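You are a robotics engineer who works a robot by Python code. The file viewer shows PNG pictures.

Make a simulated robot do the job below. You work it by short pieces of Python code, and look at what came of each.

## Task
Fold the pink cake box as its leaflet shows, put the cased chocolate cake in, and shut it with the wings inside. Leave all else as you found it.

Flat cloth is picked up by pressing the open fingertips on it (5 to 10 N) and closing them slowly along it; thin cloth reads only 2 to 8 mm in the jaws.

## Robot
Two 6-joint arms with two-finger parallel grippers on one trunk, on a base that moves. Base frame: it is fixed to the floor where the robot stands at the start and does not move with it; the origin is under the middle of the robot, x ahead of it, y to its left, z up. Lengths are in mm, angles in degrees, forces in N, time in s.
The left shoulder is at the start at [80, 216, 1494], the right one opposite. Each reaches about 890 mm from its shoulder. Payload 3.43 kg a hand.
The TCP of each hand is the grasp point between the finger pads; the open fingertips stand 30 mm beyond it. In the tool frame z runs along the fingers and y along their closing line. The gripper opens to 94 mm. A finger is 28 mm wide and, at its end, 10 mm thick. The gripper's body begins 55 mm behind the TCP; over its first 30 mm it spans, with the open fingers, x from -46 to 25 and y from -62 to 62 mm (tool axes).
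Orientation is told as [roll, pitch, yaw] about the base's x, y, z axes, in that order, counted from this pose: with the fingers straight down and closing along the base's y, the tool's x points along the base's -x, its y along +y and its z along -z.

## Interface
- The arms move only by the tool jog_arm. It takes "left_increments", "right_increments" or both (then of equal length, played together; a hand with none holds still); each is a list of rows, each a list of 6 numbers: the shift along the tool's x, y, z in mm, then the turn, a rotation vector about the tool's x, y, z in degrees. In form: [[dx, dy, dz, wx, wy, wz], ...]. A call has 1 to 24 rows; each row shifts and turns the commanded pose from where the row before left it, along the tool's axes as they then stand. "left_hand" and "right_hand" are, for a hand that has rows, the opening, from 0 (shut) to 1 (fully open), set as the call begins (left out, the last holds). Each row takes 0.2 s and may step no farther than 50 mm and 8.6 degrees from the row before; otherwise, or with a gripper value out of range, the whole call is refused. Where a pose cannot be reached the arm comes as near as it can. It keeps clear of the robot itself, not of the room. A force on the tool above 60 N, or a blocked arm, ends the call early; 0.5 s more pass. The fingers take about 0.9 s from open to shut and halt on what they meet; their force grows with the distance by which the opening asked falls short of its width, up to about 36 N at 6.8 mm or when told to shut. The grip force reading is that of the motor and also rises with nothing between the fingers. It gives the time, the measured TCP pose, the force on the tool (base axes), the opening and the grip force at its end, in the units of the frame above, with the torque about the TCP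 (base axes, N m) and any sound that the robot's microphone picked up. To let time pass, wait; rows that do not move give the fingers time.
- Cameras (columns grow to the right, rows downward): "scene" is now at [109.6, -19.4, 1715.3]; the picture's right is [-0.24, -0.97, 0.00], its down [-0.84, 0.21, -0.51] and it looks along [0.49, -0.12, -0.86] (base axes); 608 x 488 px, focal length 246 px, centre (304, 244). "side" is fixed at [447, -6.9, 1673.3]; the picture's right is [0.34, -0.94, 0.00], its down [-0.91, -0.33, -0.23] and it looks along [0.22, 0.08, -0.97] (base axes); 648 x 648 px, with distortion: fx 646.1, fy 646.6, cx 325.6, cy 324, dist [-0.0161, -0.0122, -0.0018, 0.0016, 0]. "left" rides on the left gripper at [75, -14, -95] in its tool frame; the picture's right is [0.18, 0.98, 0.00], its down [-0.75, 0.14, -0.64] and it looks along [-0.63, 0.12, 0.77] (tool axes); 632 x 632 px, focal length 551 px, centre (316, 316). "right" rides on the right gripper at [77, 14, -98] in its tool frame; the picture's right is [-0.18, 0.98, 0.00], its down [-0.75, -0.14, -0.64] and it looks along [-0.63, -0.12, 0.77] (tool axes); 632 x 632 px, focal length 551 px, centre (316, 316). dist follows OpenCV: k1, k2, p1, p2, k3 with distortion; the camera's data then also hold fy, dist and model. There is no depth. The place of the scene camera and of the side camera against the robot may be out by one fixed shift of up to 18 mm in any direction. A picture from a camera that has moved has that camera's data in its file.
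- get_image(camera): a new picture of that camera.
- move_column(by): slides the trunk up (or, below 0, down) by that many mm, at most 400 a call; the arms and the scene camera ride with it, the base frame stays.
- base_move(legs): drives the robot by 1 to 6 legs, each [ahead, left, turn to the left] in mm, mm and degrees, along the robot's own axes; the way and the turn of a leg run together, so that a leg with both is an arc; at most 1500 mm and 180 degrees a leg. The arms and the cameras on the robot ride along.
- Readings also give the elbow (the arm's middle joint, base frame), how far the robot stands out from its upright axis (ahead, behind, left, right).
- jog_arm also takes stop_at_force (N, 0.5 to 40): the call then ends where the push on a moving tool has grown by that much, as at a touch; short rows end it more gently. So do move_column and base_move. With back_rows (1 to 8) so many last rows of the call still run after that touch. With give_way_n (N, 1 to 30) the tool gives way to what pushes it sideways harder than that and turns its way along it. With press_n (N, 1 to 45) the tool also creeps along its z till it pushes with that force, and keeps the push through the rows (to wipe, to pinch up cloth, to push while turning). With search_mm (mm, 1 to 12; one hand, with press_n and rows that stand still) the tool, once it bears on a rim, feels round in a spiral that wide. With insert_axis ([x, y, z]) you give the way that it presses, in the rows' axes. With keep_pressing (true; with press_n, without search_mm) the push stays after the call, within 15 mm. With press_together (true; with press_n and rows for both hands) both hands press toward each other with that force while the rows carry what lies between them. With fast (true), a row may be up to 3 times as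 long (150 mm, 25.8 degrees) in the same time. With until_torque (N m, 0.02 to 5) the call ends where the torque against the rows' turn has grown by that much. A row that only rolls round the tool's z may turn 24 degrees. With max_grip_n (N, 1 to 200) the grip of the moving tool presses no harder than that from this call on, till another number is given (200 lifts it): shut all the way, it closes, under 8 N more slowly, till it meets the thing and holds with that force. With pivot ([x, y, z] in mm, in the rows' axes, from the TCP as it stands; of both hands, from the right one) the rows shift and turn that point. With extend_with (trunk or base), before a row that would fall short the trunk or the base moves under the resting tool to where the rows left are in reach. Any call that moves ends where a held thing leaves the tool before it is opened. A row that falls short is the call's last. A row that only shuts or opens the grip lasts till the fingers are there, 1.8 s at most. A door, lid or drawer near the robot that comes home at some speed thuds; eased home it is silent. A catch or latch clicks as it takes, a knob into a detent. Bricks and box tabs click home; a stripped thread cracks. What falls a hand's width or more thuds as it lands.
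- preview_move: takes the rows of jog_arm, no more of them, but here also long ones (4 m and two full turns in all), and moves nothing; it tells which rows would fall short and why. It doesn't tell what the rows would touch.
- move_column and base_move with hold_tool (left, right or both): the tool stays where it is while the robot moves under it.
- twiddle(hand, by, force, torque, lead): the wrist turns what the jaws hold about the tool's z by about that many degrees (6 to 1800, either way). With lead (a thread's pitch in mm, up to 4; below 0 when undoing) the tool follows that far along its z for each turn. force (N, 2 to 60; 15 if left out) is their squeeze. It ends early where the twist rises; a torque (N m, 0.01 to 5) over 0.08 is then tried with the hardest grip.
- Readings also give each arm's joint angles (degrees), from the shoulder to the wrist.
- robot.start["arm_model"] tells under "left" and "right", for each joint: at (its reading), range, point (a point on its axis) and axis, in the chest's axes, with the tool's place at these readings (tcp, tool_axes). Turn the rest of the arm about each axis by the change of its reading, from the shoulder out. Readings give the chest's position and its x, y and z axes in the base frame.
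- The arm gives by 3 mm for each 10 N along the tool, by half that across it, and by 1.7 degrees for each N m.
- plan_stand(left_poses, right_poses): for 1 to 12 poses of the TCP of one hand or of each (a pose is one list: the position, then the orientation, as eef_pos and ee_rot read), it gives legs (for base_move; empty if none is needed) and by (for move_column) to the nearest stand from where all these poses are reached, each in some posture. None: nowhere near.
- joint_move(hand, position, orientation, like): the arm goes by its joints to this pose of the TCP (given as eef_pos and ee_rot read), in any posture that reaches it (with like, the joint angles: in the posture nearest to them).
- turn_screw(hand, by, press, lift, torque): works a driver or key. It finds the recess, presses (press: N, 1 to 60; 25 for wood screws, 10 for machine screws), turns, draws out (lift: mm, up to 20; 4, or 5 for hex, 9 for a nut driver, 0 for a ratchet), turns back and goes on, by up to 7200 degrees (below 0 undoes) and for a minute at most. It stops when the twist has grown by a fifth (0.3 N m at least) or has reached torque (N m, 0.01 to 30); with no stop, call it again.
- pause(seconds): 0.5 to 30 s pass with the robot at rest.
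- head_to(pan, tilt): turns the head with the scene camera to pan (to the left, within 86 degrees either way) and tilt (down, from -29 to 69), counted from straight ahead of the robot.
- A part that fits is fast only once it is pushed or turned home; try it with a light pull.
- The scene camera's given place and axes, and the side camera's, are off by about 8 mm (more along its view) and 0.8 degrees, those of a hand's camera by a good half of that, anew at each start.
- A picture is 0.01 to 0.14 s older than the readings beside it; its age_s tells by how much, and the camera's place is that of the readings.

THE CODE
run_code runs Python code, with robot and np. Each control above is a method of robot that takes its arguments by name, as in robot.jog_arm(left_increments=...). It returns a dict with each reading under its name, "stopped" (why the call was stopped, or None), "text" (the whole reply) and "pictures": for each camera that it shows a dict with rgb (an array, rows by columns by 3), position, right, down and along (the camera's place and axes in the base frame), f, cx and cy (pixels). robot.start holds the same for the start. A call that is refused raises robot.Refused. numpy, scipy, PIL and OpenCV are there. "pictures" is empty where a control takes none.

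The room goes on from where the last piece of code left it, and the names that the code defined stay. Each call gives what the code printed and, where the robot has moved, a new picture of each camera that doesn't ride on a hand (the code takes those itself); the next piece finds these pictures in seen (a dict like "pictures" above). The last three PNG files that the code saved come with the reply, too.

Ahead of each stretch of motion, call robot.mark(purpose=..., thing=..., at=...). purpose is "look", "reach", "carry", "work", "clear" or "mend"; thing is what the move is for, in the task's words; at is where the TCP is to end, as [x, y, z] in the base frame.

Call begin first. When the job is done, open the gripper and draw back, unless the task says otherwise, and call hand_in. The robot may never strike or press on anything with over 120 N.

Request:
begin()

```text
The code runs in /workdir/runs/start0.
clock: 0.0
left_eef_pos: [540.7, 246.0, 1054.2]
left_ee_rot: [-0.1, 0.0, 0.1]
left_force: [0.0, 0.2, -0.2]
left_torque: [-0.02, 0.0, -0.04]
left_opening: 94.1
left_grip_force: 0.0
left_joint angles: [3.8, 19.5, 0.0, 94.2, 0.0, -113.7, -3.8]
left_elbow: [235.2, 227.3, 1166.5]
right_eef_pos: [433.0, -159.6, 982.2]
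right_ee_rot: [0.0, 0.0, -0.1]
right_force: [-0.3, 0.0, 0.3]
right_torque: [0.02, 0.0, 0.05]
right_opening: 94.2
right_grip_force: 0.2
right_joint angles: [-9.1, 0.8, 0.0, 106.0, 0.0, -106.8, 9.1]
right_elbow: [120.2, -208.6, 1130.6]
trunk travel left (down, up): [-825.0, 15.0]
robot x, y, heading: [0.1, 0.7, -0.2]
stands out: [587.0, 332.0, 308.0, 304.0]
chest position: [0.5, 1.5, 1493.8]
chest axes: [[1.0, 0.0, -0.0002], [0.0, 1.0, 0.0], [0.0002, 0.0, 1.0]]
head pan, tilt: [-13.8, 59.5]
at 0 s; pictures: scene, side
```

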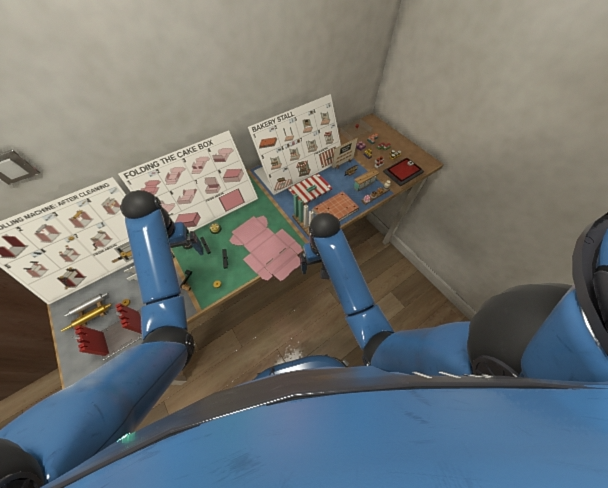

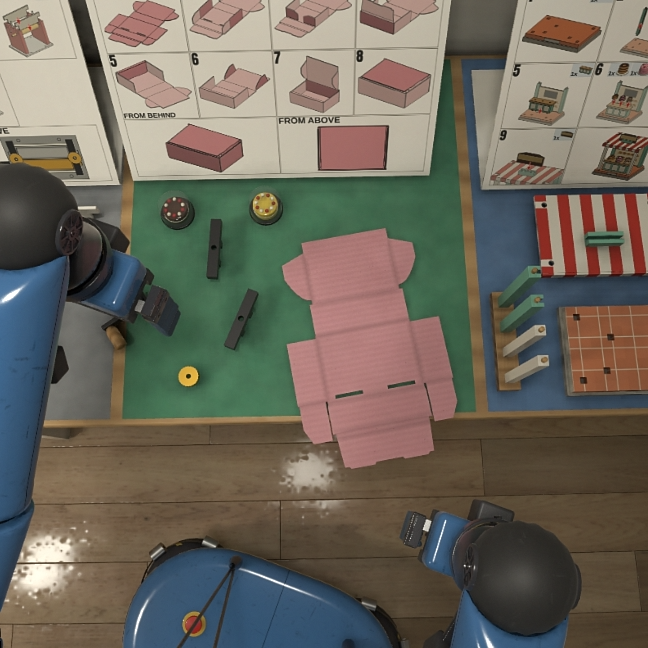

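```python
from PIL import Image
import cv2, json
print(robot.start.keys())
for k,v in robot.start.items():
    if k not in ('pictures',):
        print(k, v)
P={}
for c in ['scene','side','left','right']:
    r=robot.get_image(camera=c)
    p=r['pictures'][c]
    P[c]=p
    print(c,{k:v for k,v in p.items() if k!='rgb'})
    Image.fromarray(p['rgb']).save(f'{c}0.png')
def up(p,box,s,name):
    im=Image.fromarray(p['rgb'] if isinstance(p,dict) else p).crop(box)
    im=im.resize((int(im.width*s),int(im.height*s)),Image.LANCZOS); im.save(name)
up(P['side'],(80,0,460,190),3.5,'a.png')
up(P['left'],(0,0,632,632),1.5,'b.png')
up(P['right'],(0,0,632,632),1.5,'c.png')
```

```text
dict_keys(['stopped', 'text', 'clock', 'left_eef_pos', 'left_ee_rot', 'left_force', 'left_torque', 'left_opening', 'left_grip_force', 'left_joint angles', 'left_elbow', 'right_eef_pos', 'right_ee_rot', 'right_force', 'right_torque', 'right_opening', 'right_grip_force', 'right_joint angles', 'right_elbow', 'trunk travel left (down, up)', 'robot x, y, heading', 'stands out', 'chest position', 'chest axes', 'head pan, tilt', 'pictures', 'arm_model'])
stopped None
text clock: 0.0
left_eef_pos: [540.7, 246.0, 1054.2]
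left_ee_rot: [-0.1, 0.0, 0.1]
left_force: [0.0, 0.2, -0.2]
left_torque: [-0.02, 0.0, -0.04]
left_opening: 94.1
left_grip_force: 0.0
left_joint angles: [3.8, 19.5, 0.0, 94.2, 0.0, -113.7, -3.8]
left_elbow: [235.2, 227.3, 1166.5]
right_eef_pos: [433.0, -159.6, 982.2]
right_ee_rot: [0.0, 0.0, -0.1]
right_force: [-0.3, 0.0, 0.3]
right_torque: [0.02, 0.0, 0.05]
right_opening: 94.2
right_grip_force: 0.2
right_joint angles: [-9.1, 0.8, 0.0, 106.0, 0.0, -106.8, 9.1]
right_elbow: [120.2, -208.6, 1130.6]
trunk travel left (down, up): [-825.0, 15.0]
robot x, y, heading: [0.1, 0.7, -0.2]
stands out: [587.0, 332.0, 308.0, 304.0]
chest position: [0.5, 1.5, 1493.8]
chest axes: [[1.0, 0.0, -0.0002], [0.0, 1.0, 0.0], [0.0002, 0.0, 1.0]]
head pan, tilt: [-13.8, 59.5]
clock 0.0
left_eef_pos [540.7, 246.0, 1054.2]
left_ee_rot [-0.1, 0.0, 0.1]
left_force [0.0, 0.2, -0.2]
left_torque [-0.02, 0.0, -0.04]
left_opening 94.1
left_grip_force 0.0
left_joint angles [3.8, 19.5, 0.0, 94.2, 0.0, -113.7, -3.8]
left_elbow [235.2, 227.3, 1166.5]
right_eef_pos [433.0, -159.6, 982.2]
right_ee_rot [0.0, 0.0, -0.1]
right_force [-0.3, 0.0, 0.3]
right_torque [0.02, 0.0, 0.05]
right_opening 94.2
right_grip_force 0.2
right_joint angles [-9.1, 0.8, 0.0, 106.0, 0.0, -106.8, 9.1]
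right_elbow [120.2, -208.6, 1130.6]
trunk travel left (down, up) [-825.0, 15.0]
robot x, y, heading [0.1, 0.7, -0.2]
stands out [587.0, 332.0, 308.0, 304.0]
chest position [0.5, 1.5, 1493.8]
chest axes [[1.0, 0.0, -0.0002], [0.0, 1.0, 0.0], [0.0002, 0.0, 1.0]]
head pan, tilt [-13.8, 59.5]
arm_model {'left': {'at': [3.8, 19.54, 0.0, 94.19, 0.0, -113.74, -3.8], 'range': [[-107.0, 107.0], [-66.0, 124.0], [0.0, 0.0], [2.0, 147.0], [-164.0, 164.0], [-115.0, 115.0], [-172.0, 172.0]], 'point': [[79.7, 215.6, 102.1], [79.7, 215.6, 0.2], [116.0, 218.0, -102.2], [235.5, 226.0, -328.9], [343.2, 233.1, -321.9], [540.4, 246.2, -234.9], [540.4, 246.2, -304.9]], 'axis': [[-0.0002, 0.0, 1.0], [0.0663, -0.9978, 0.0], [0.0, 0.0, 0.0], [0.0663, -0.9978, 0.0], [-0.9133, -0.0607, -0.4026], [0.0663, -0.9978, 0.0], [-0.0001, -0.0001, 1.0]], 'slides': [False, False, False, False, False, False, False], 'tcp': [540.5, 246.2, -439.9], 'tool_axes': [[-1.0, 0.0, -0.0001], [0.0, 1.0, 0.0001], [0.0001, 0.0001, -1.0]]}, 'right': {'at': [-9.09, 0.77, 0.0, 106.02, 0.01, -106.79, 9.12], 'range': [[-107.0, 107.0], [-66.0, 124.0], [0.0, 0.0], [2.0, 147.0], [-164.0, 164.0], [-115.0, 115.0], [-172.0, 172.0]], 'point': [[79.7, -215.7, 102.1], [79.7, -215.7, 0.2], [81.2, -215.4, -108.5], [121.1, -209.0, -361.7], [227.8, -192.0, -367.7], [431.9, -159.3, -305.3], [431.9, -159.3, -375.3]], 'axis': [[0.0002, 0.0, -1.0], [0.1579, -0.9874, 0.0], [0.0, 0.0, 0.0], [0.1579, -0.9874, 0.0], [0.9453, 0.1512, 0.2891], [0.158, -0.9874, -0.0001], [0.0003, 0.0001, -1.0]], 'slides': [False, False, False, False, False, False, False], 'tcp': [431.9, -159.3, -510.3], 'tool_axes': [[-1.0, 0.0006, -0.0003], [0.0006, 1.0, 0.0001], [0.0003, 0.0001, -1.0]]}}
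scene {'position': array([ 109.6,  -19.4, 1715.3]), 'right': array([-2.380e-01, -9.713e-01,  1.000e-04]), 'down': array([-0.8371,  0.2051, -0.5071]), 'along': array([ 0.4925, -0.1207, -0.8619]), 'f': 246.1, 'cx': 304.0, 'cy': 244.0, 'age_s': 0.043}
side {'position': array([ 447. ,   -6.9, 1673.3]), 'right': array([ 0.3413, -0.9399,  0.    ]), 'down': array([-0.9142, -0.332 , -0.2325]), 'along': array([ 0.2185,  0.0793, -0.9726]), 'f': 646.1, 'cx': 325.6, 'cy': 324.0, 'fy': 646.6, 'dist': array([-0.0161, -0.0122, -0.0018,  0.0016,  0.    ]), 'model': 'radial', 'age_s': 0.084}
left {'position': array([ 466.9,  232.4, 1148.4]), 'right': array([-1.842e-01,  9.829e-01, -2.000e-04]), 'down': array([0.7537, 0.1414, 0.6418]), 'along': array([ 0.6308,  0.1181, -0.7669]), 'f': 551.3, 'cx': 316.0, 'cy': 316.0, 'age_s': 0.033}
right {'position': array([ 356.2, -142.9, 1080.6]), 'right': array([ 1.838e-01,  9.830e-01, -2.000e-04]), 'down': array([ 0.7528, -0.1407,  0.6431]), 'along': array([ 0.6321, -0.1184, -0.7658]), 'f': 551.3, 'cx': 316.0, 'cy': 316.0, 'age_s': 0.022}
at 0 s; pictures: a.png, b.png, c.png
```

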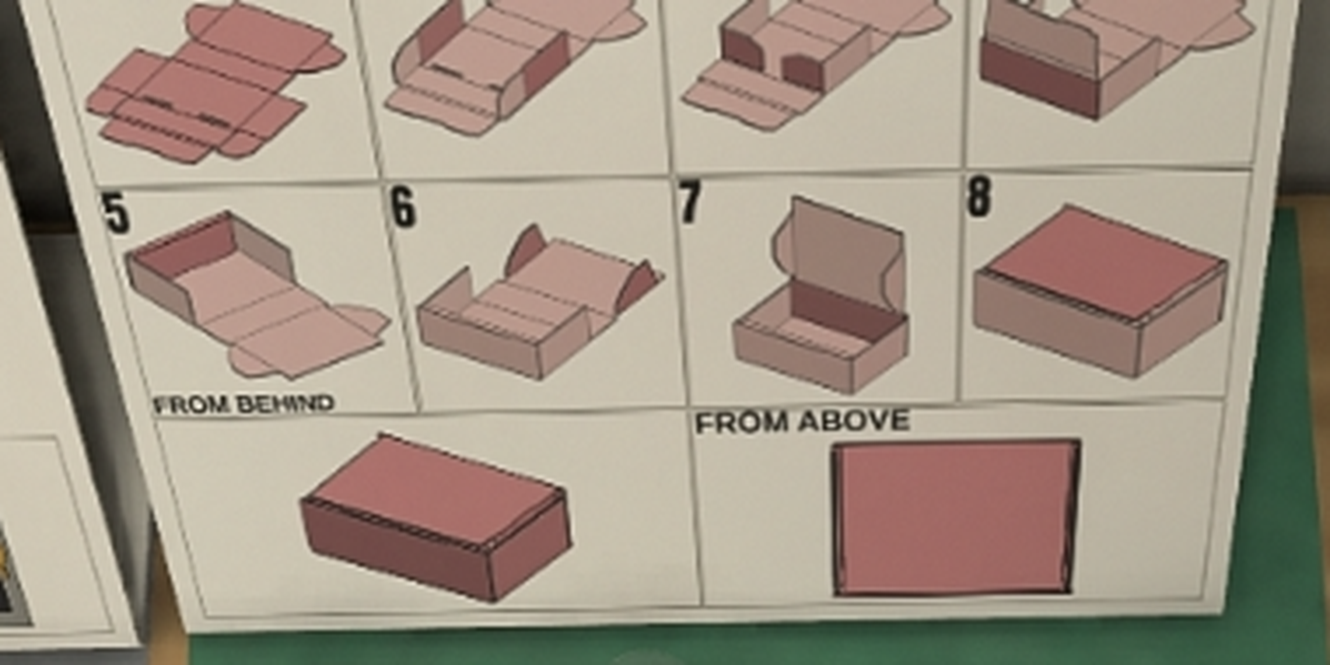

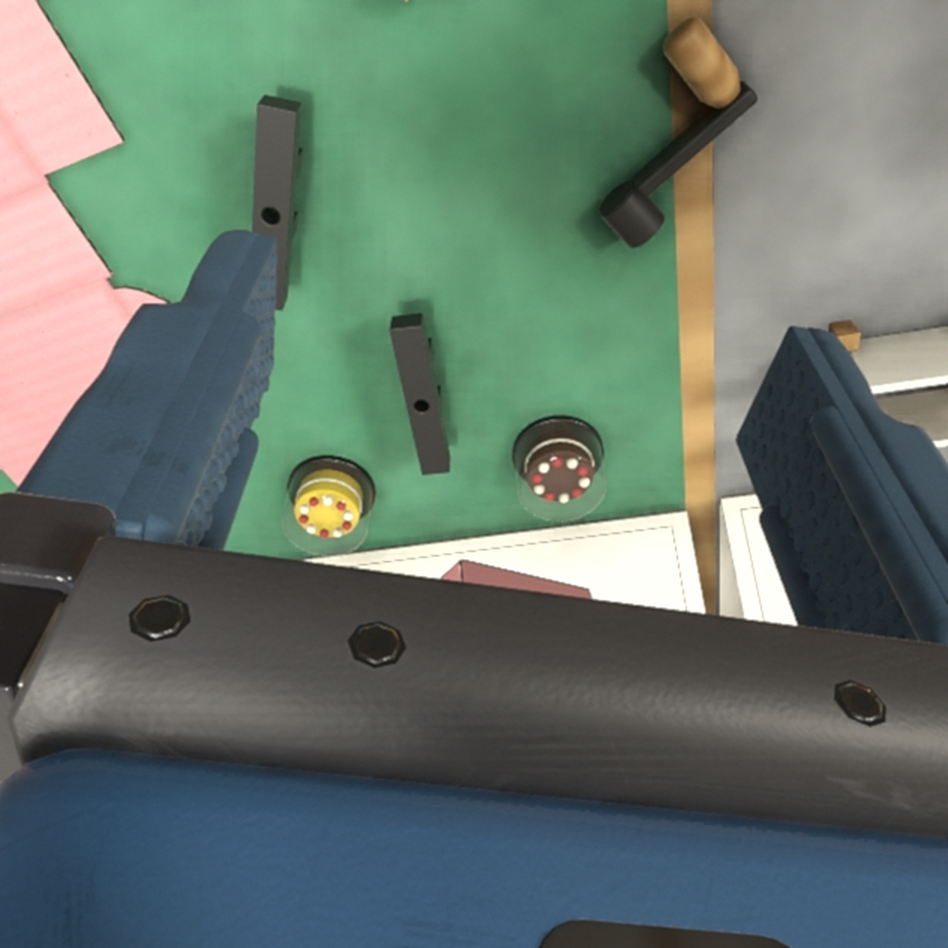

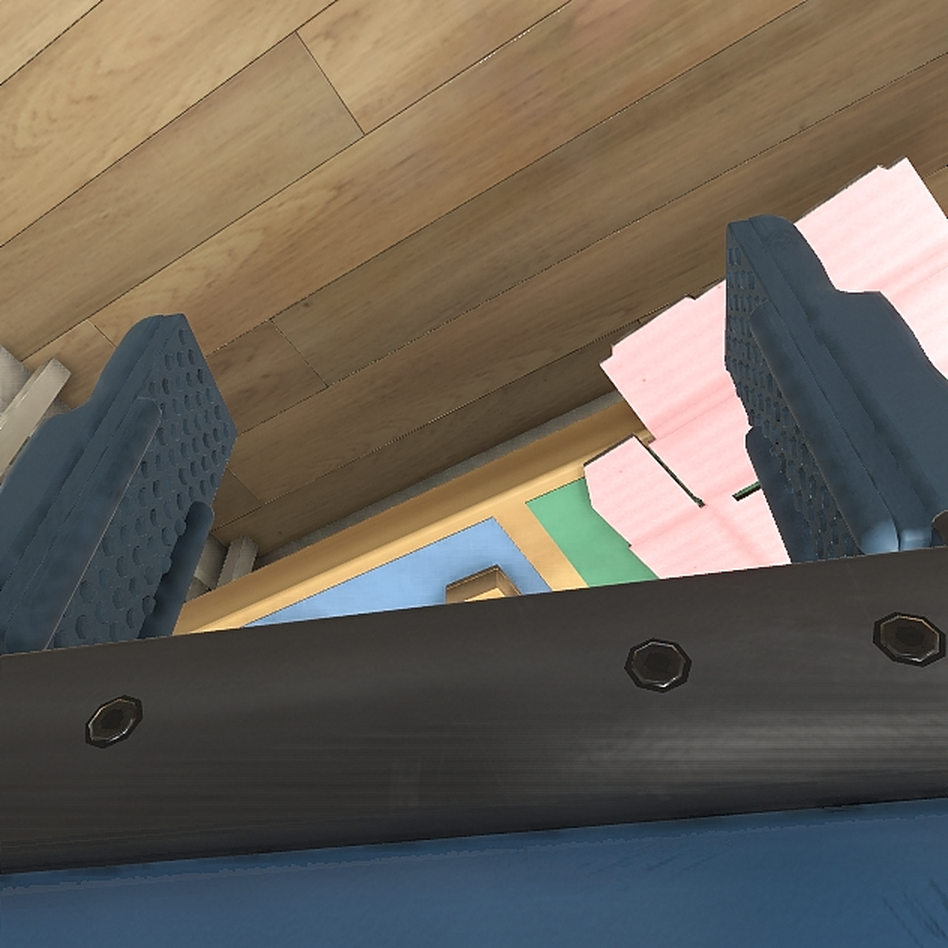

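```python
up(P['scene'],(110,120,270,240),8,'a.png')
up(P['side'],(260,215,480,485),5,'b.png')
up(P['side'],(100,0,450,130),4,'c.png')
```

```text
at 0 s; pictures: a.png, b.png, c.png
```

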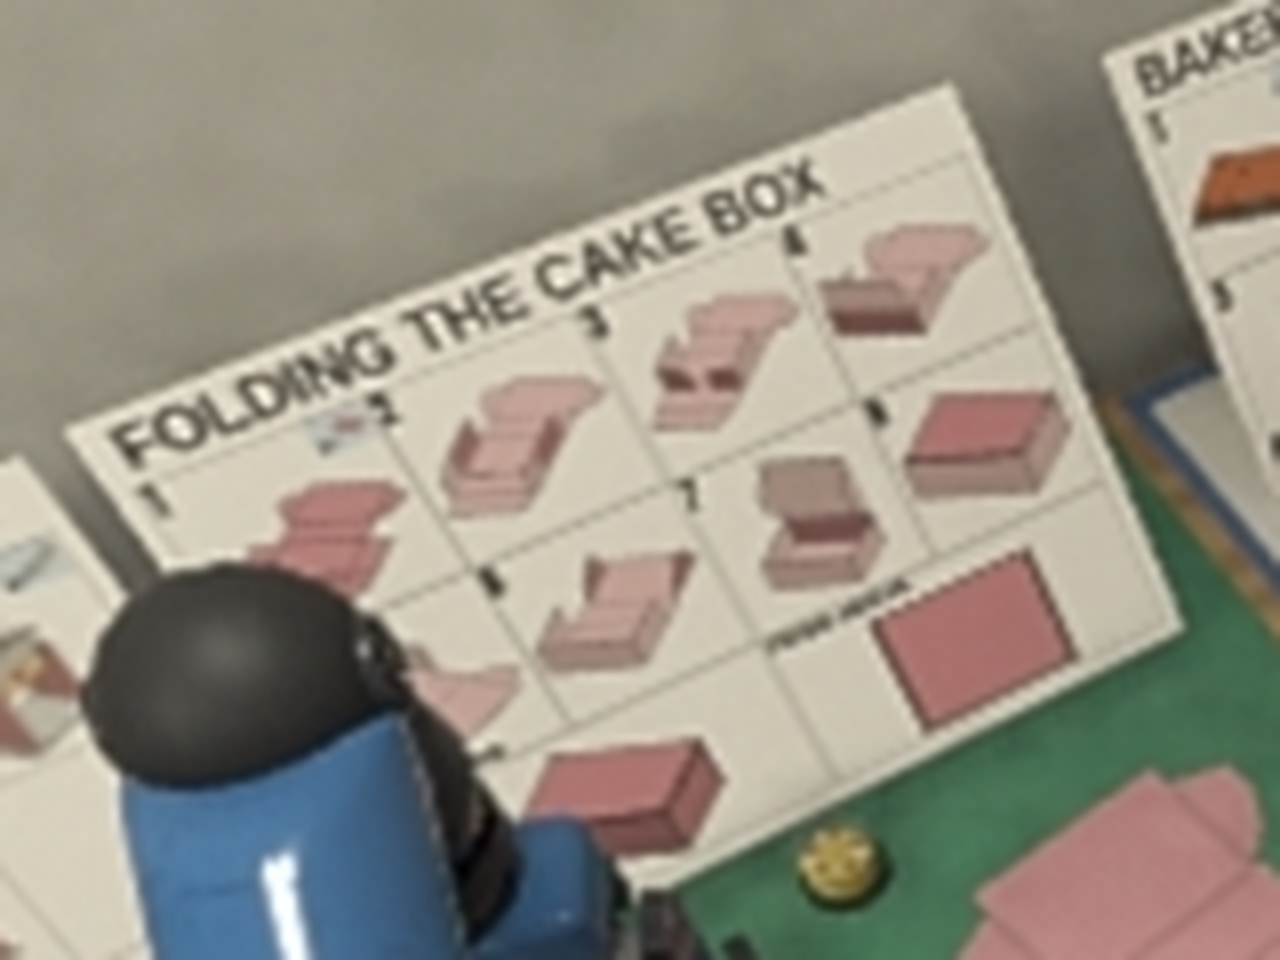

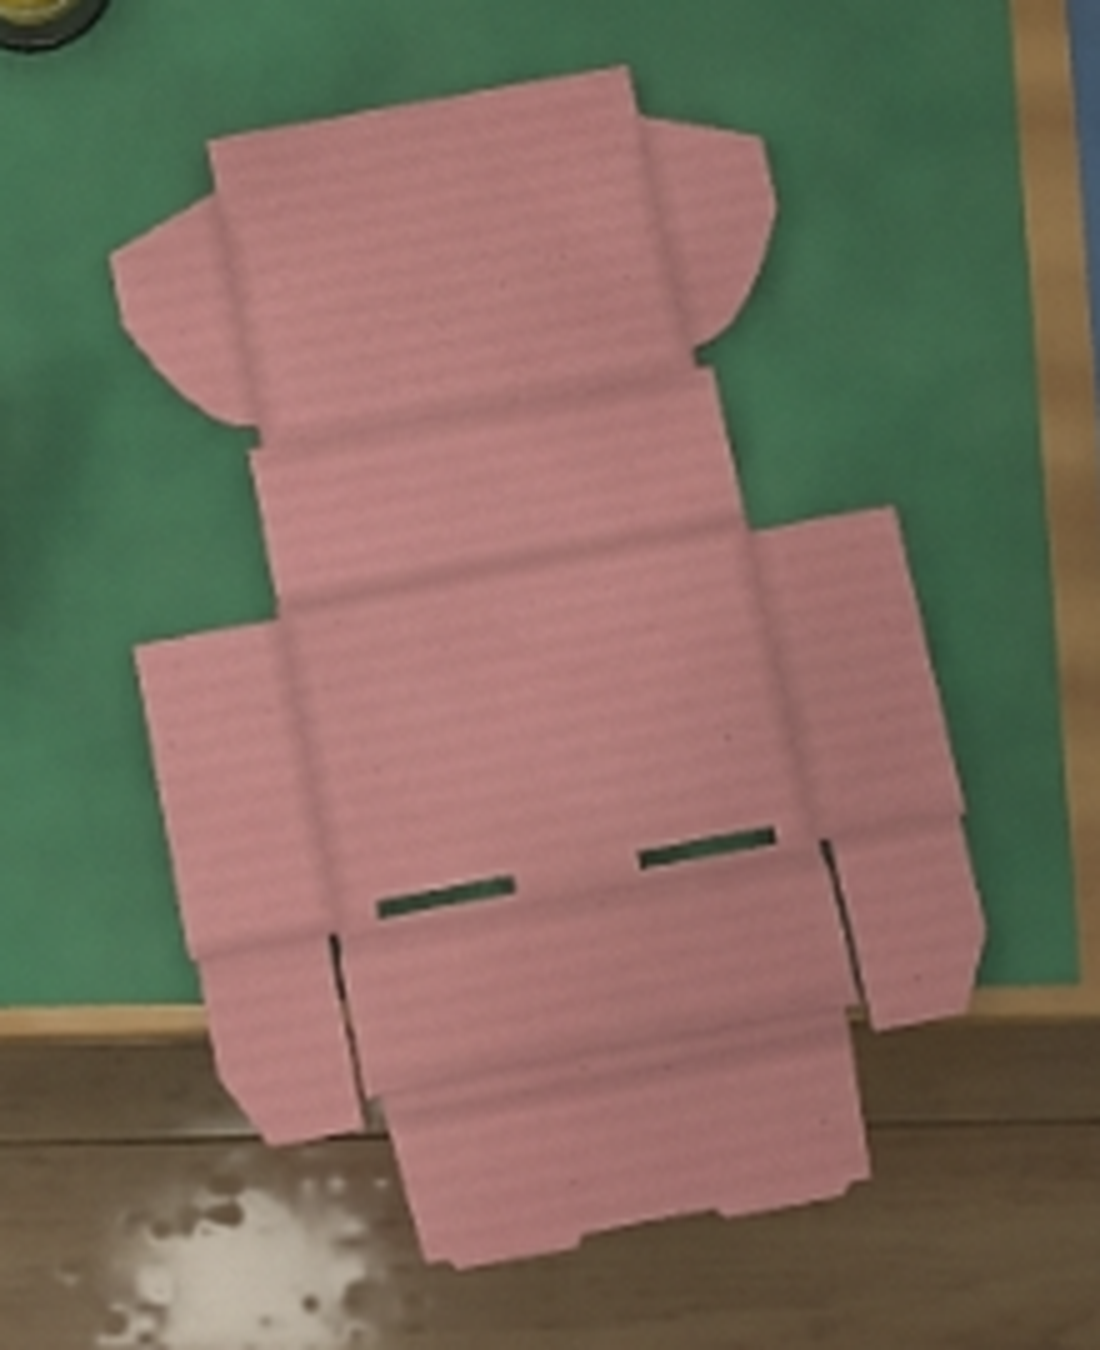

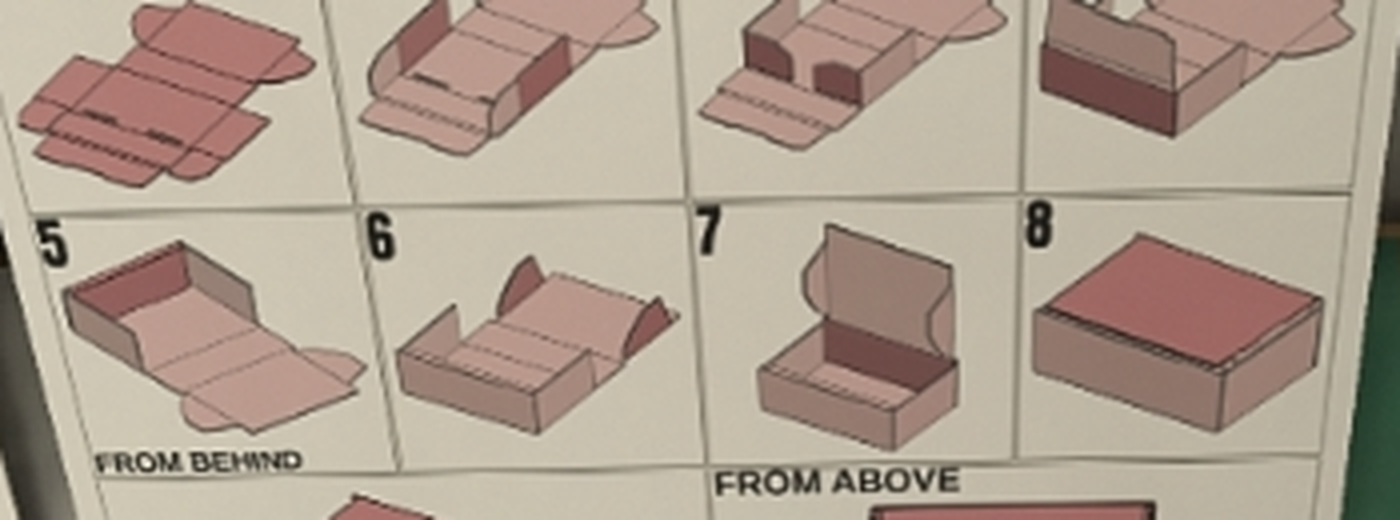

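```python
def ray(p,u,v):
    fx=p['f']; fy=p.get('fy',fx)
    if 'dist' in p:
        K=np.array([[fx,0,p['cx']],[0,fy,p['cy']],[0,0,1]])
        x,y=cv2.undistortPoints(np.array([[[u,v]]],float),K,np.array(p['dist'],float))[0,0]
    else:
        x=(u-p['cx'])/fx; y=(v-p['cy'])/fy
    d=np.array(p['along'])+x*np.array(p['right'])+y*np.array(p['down'])
    return np.array(p['position'],float), d/np.linalg.norm(d)
def proj(p,X):
    X=np.atleast_2d(X)-p['position']
    z=X@p['along']; x=X@p['right']/z; y=X@p['down']/z
    if 'dist' in p:
        k1,k2,p1,p2,k3=p['dist']; r2=x*x+y*y; s=1+k1*r2+k2*r2*r2+k3*r2**3
        x,y=x*s+2*p1*x*y+p2*(r2+2*x*x), y*s+p1*(r2+2*y*y)+2*p2*x*y
    return np.stack([p['f']*x+p['cx'],p.get('fy',p['f'])*y+p['cy']],1)
def onz(p,u,v,z):
    o,d=ray(p,u,v); return o+d*(z-o[2])/d[2]
def tri(obs):
    A=np.zeros((3,3)); b=np.zeros(3)
    for p,u,v in obs:
        o,d=ray(p,u,v); M=np.eye(3)-np.outer(d,d); A+=M; b+=M@o
    X=np.linalg.solve(A,b)
    return X,[np.round(proj(p,X)[0]-[u,v],1) for p,u,v in obs]
np.set_printoptions(precision=2,suppress=True,linewidth=160)
S=lambda x,y:(P['side'],260+x/5,215+y/5)
L=lambda x,y:(P['left'],x/1.5,y/1.5)
Rr=lambda x,y:(P['right'],x/1.5,y/1.5)
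print(tri([S(134,647),L(123,142)]))
print(tri([S(277,622),L(47,175)]))
print(tri([S(250,451),L(110,277)]))
print(tri([S(871,1177),Rr(600,365)]))
print(tri([S(427,1262),Rr(907,158)]))
print(tri([S(968,1013),Rr(585,465)]))
print(tri([S(877,1031),Rr(635,436)]))
print(tri([S(826,841),Rr(702,505)]))
up(P['scene'],(170,190,330,320),8,'a.png')
up(P['left'],(0,0,200,340),4,'b.png')
up(P['right'],(370,90,632,400),4,'c.png')
```

```text
(array([603.08, 107.61, 793.78]), [array([-0.3, -3.3]), array([-3.3, -7.8])])
(array([624.19,  73.12, 791.11]), [array([-0.3, -3.5]), array([-3.8, -8. ])])
(array([666.04,  97.12, 796.62]), [array([-0.8, -3.2]), array([-3.7, -6.4])])
(array([ 528.22, -127.53,  819.68]), [array([0.1, 0. ]), array([ 0.1, -0.1])])
(array([469.  , -26.71, 820.43]), [array([ 0.5, -0.2]), array([ 1.2, -1.3])])
(array([ 577.51, -138.31,  817.16]), [array([-0.4,  0. ]), array([-0.9,  0.4])])
(array([ 564.62, -117.14,  819.06]), [array([-0.3,  0. ]), array([-0.6,  0.3])])
(array([608.58, -90.1 , 817.04]), [array([0.4, 0. ]), array([ 0.7, -0.4])])
at 0 s; pictures: a.png, b.png, c.png
```

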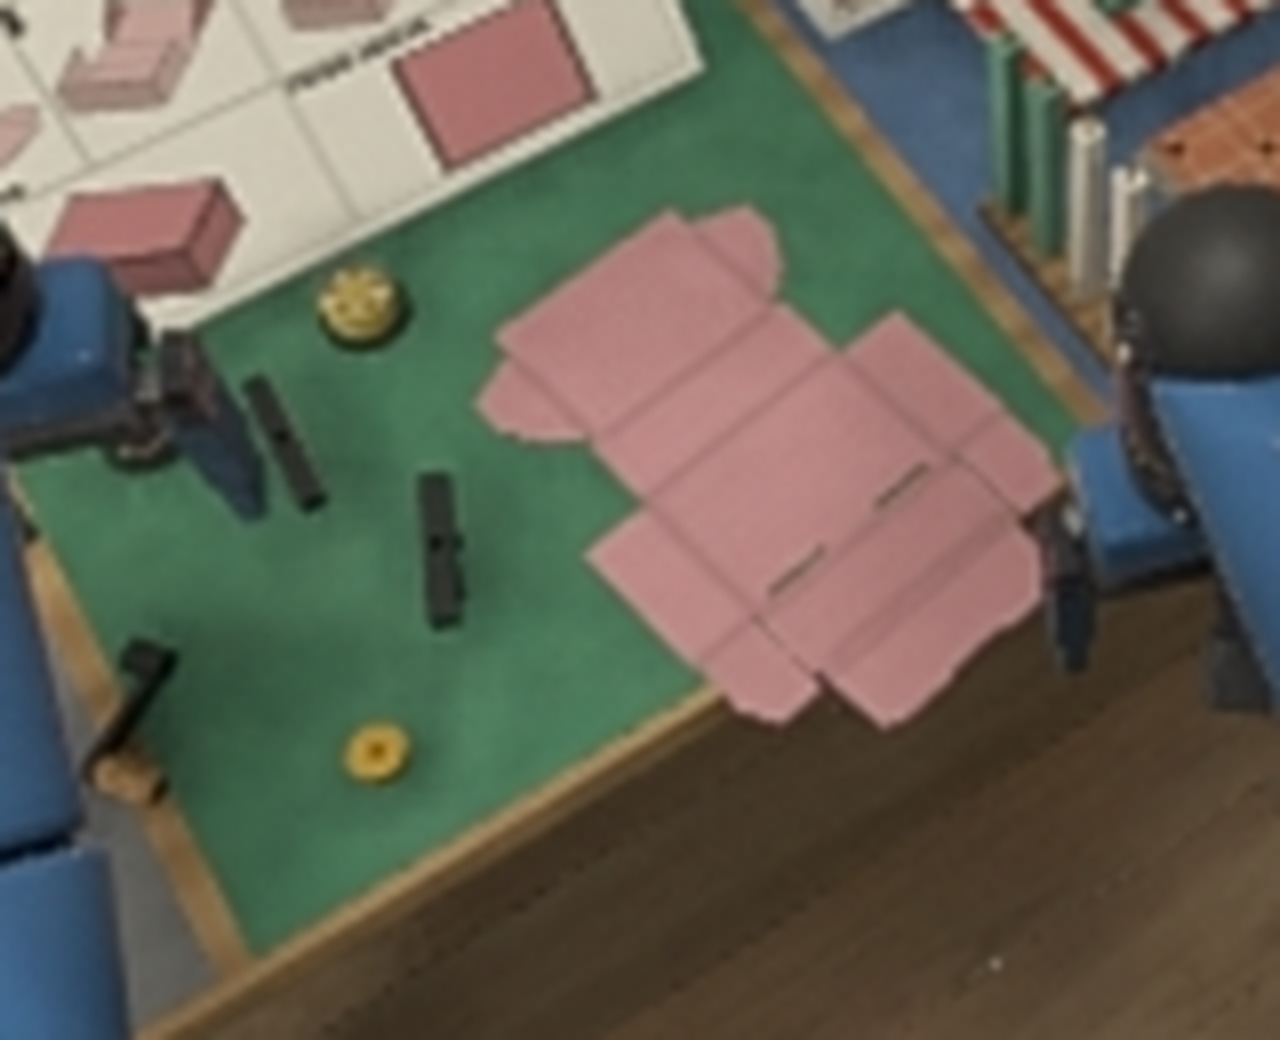

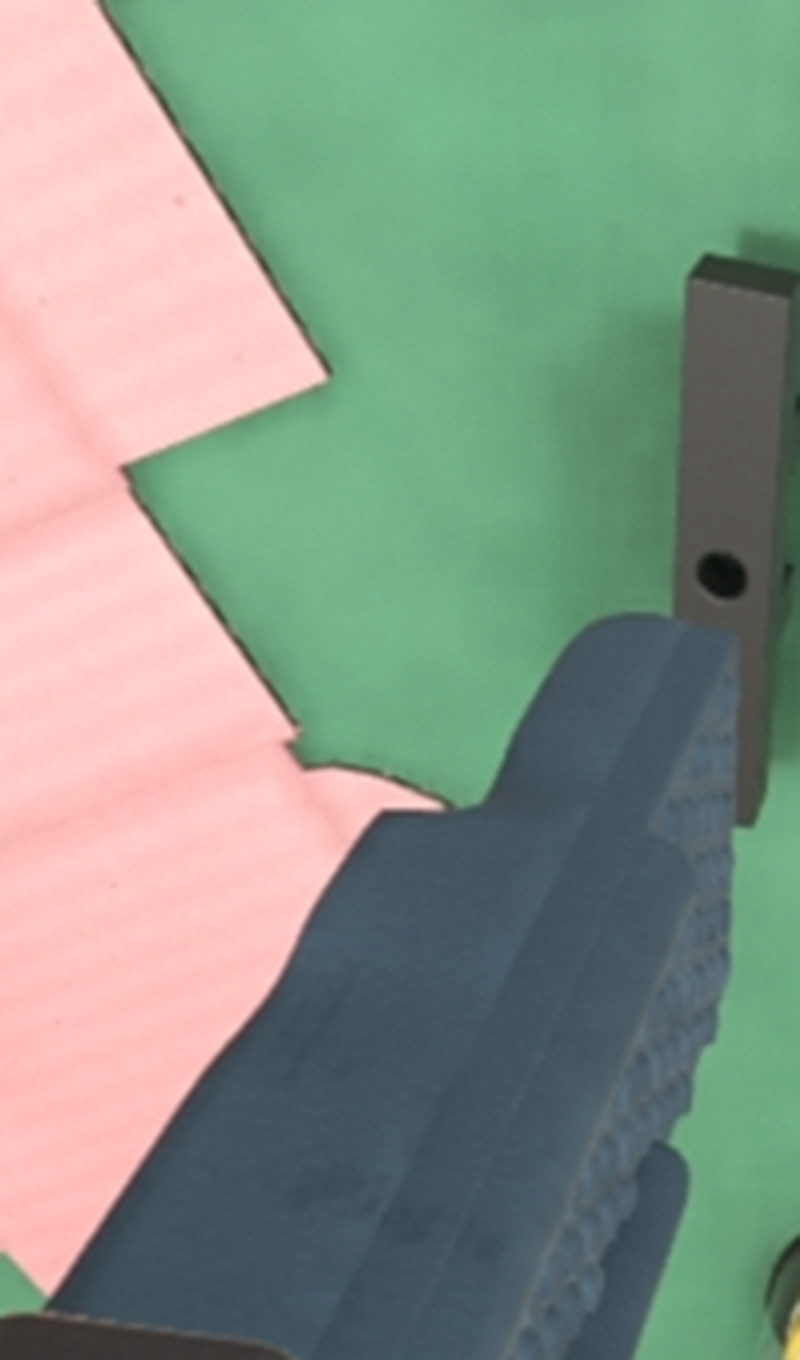

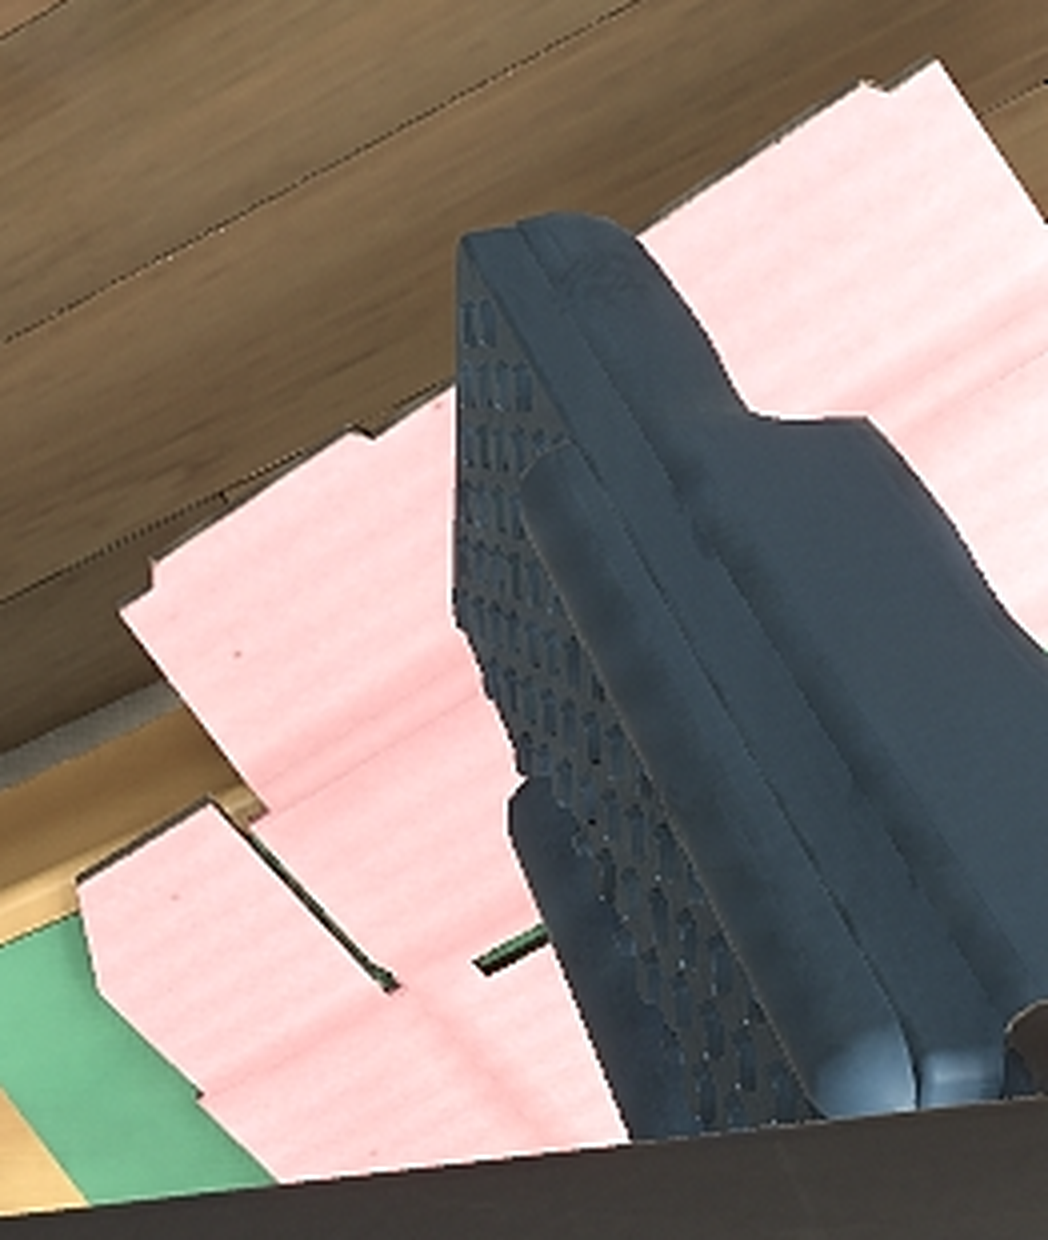

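```python
from PIL import ImageDraw
def upg(p,box,s,name,step=10,pts=None,gamma=None):
    a=(p['rgb'] if isinstance(p,dict) else p)
    if gamma: a=(255*(a/255.)**gamma).astype(np.uint8)
    im=Image.fromarray(a).crop(box)
    im=im.resize((int(im.width*s),int(im.height*s)),Image.BICUBIC)
    d=ImageDraw.Draw(im)
    if step:
        for x in range(-(-box[0]//step)*step,box[2],step):
            d.line([((x-box[0])*s,0),((x-box[0])*s,8)],fill=(255,255,0)); d.text(((x-box[0])*s+2,8),str(x),fill=(255,255,0))
        for y in range(-(-box[1]//step)*step,box[3],step):
            d.line([(0,(y-box[1])*s),(8,(y-box[1])*s)],fill=(255,255,0)); d.text((10,(y-box[1])*s-4),str(y),fill=(255,255,0))
    if pts is not None:
        for u,v in pts:
            x=(u-box[0])*s;y=(v-box[1])*s
            d.ellipse([x-2,y-2,x+2,y+2],fill=(0,255,255))
    im.save(name); return im
upg(P['side'],(275,220,425,325),9,'a.png')
upg(P['side'],(280,330,380,475),9,'b.png')
upg(P['side'],(370,305,470,470),9,'c.png')
```

```text
at 0 s; pictures: a.png, b.png, c.png
```

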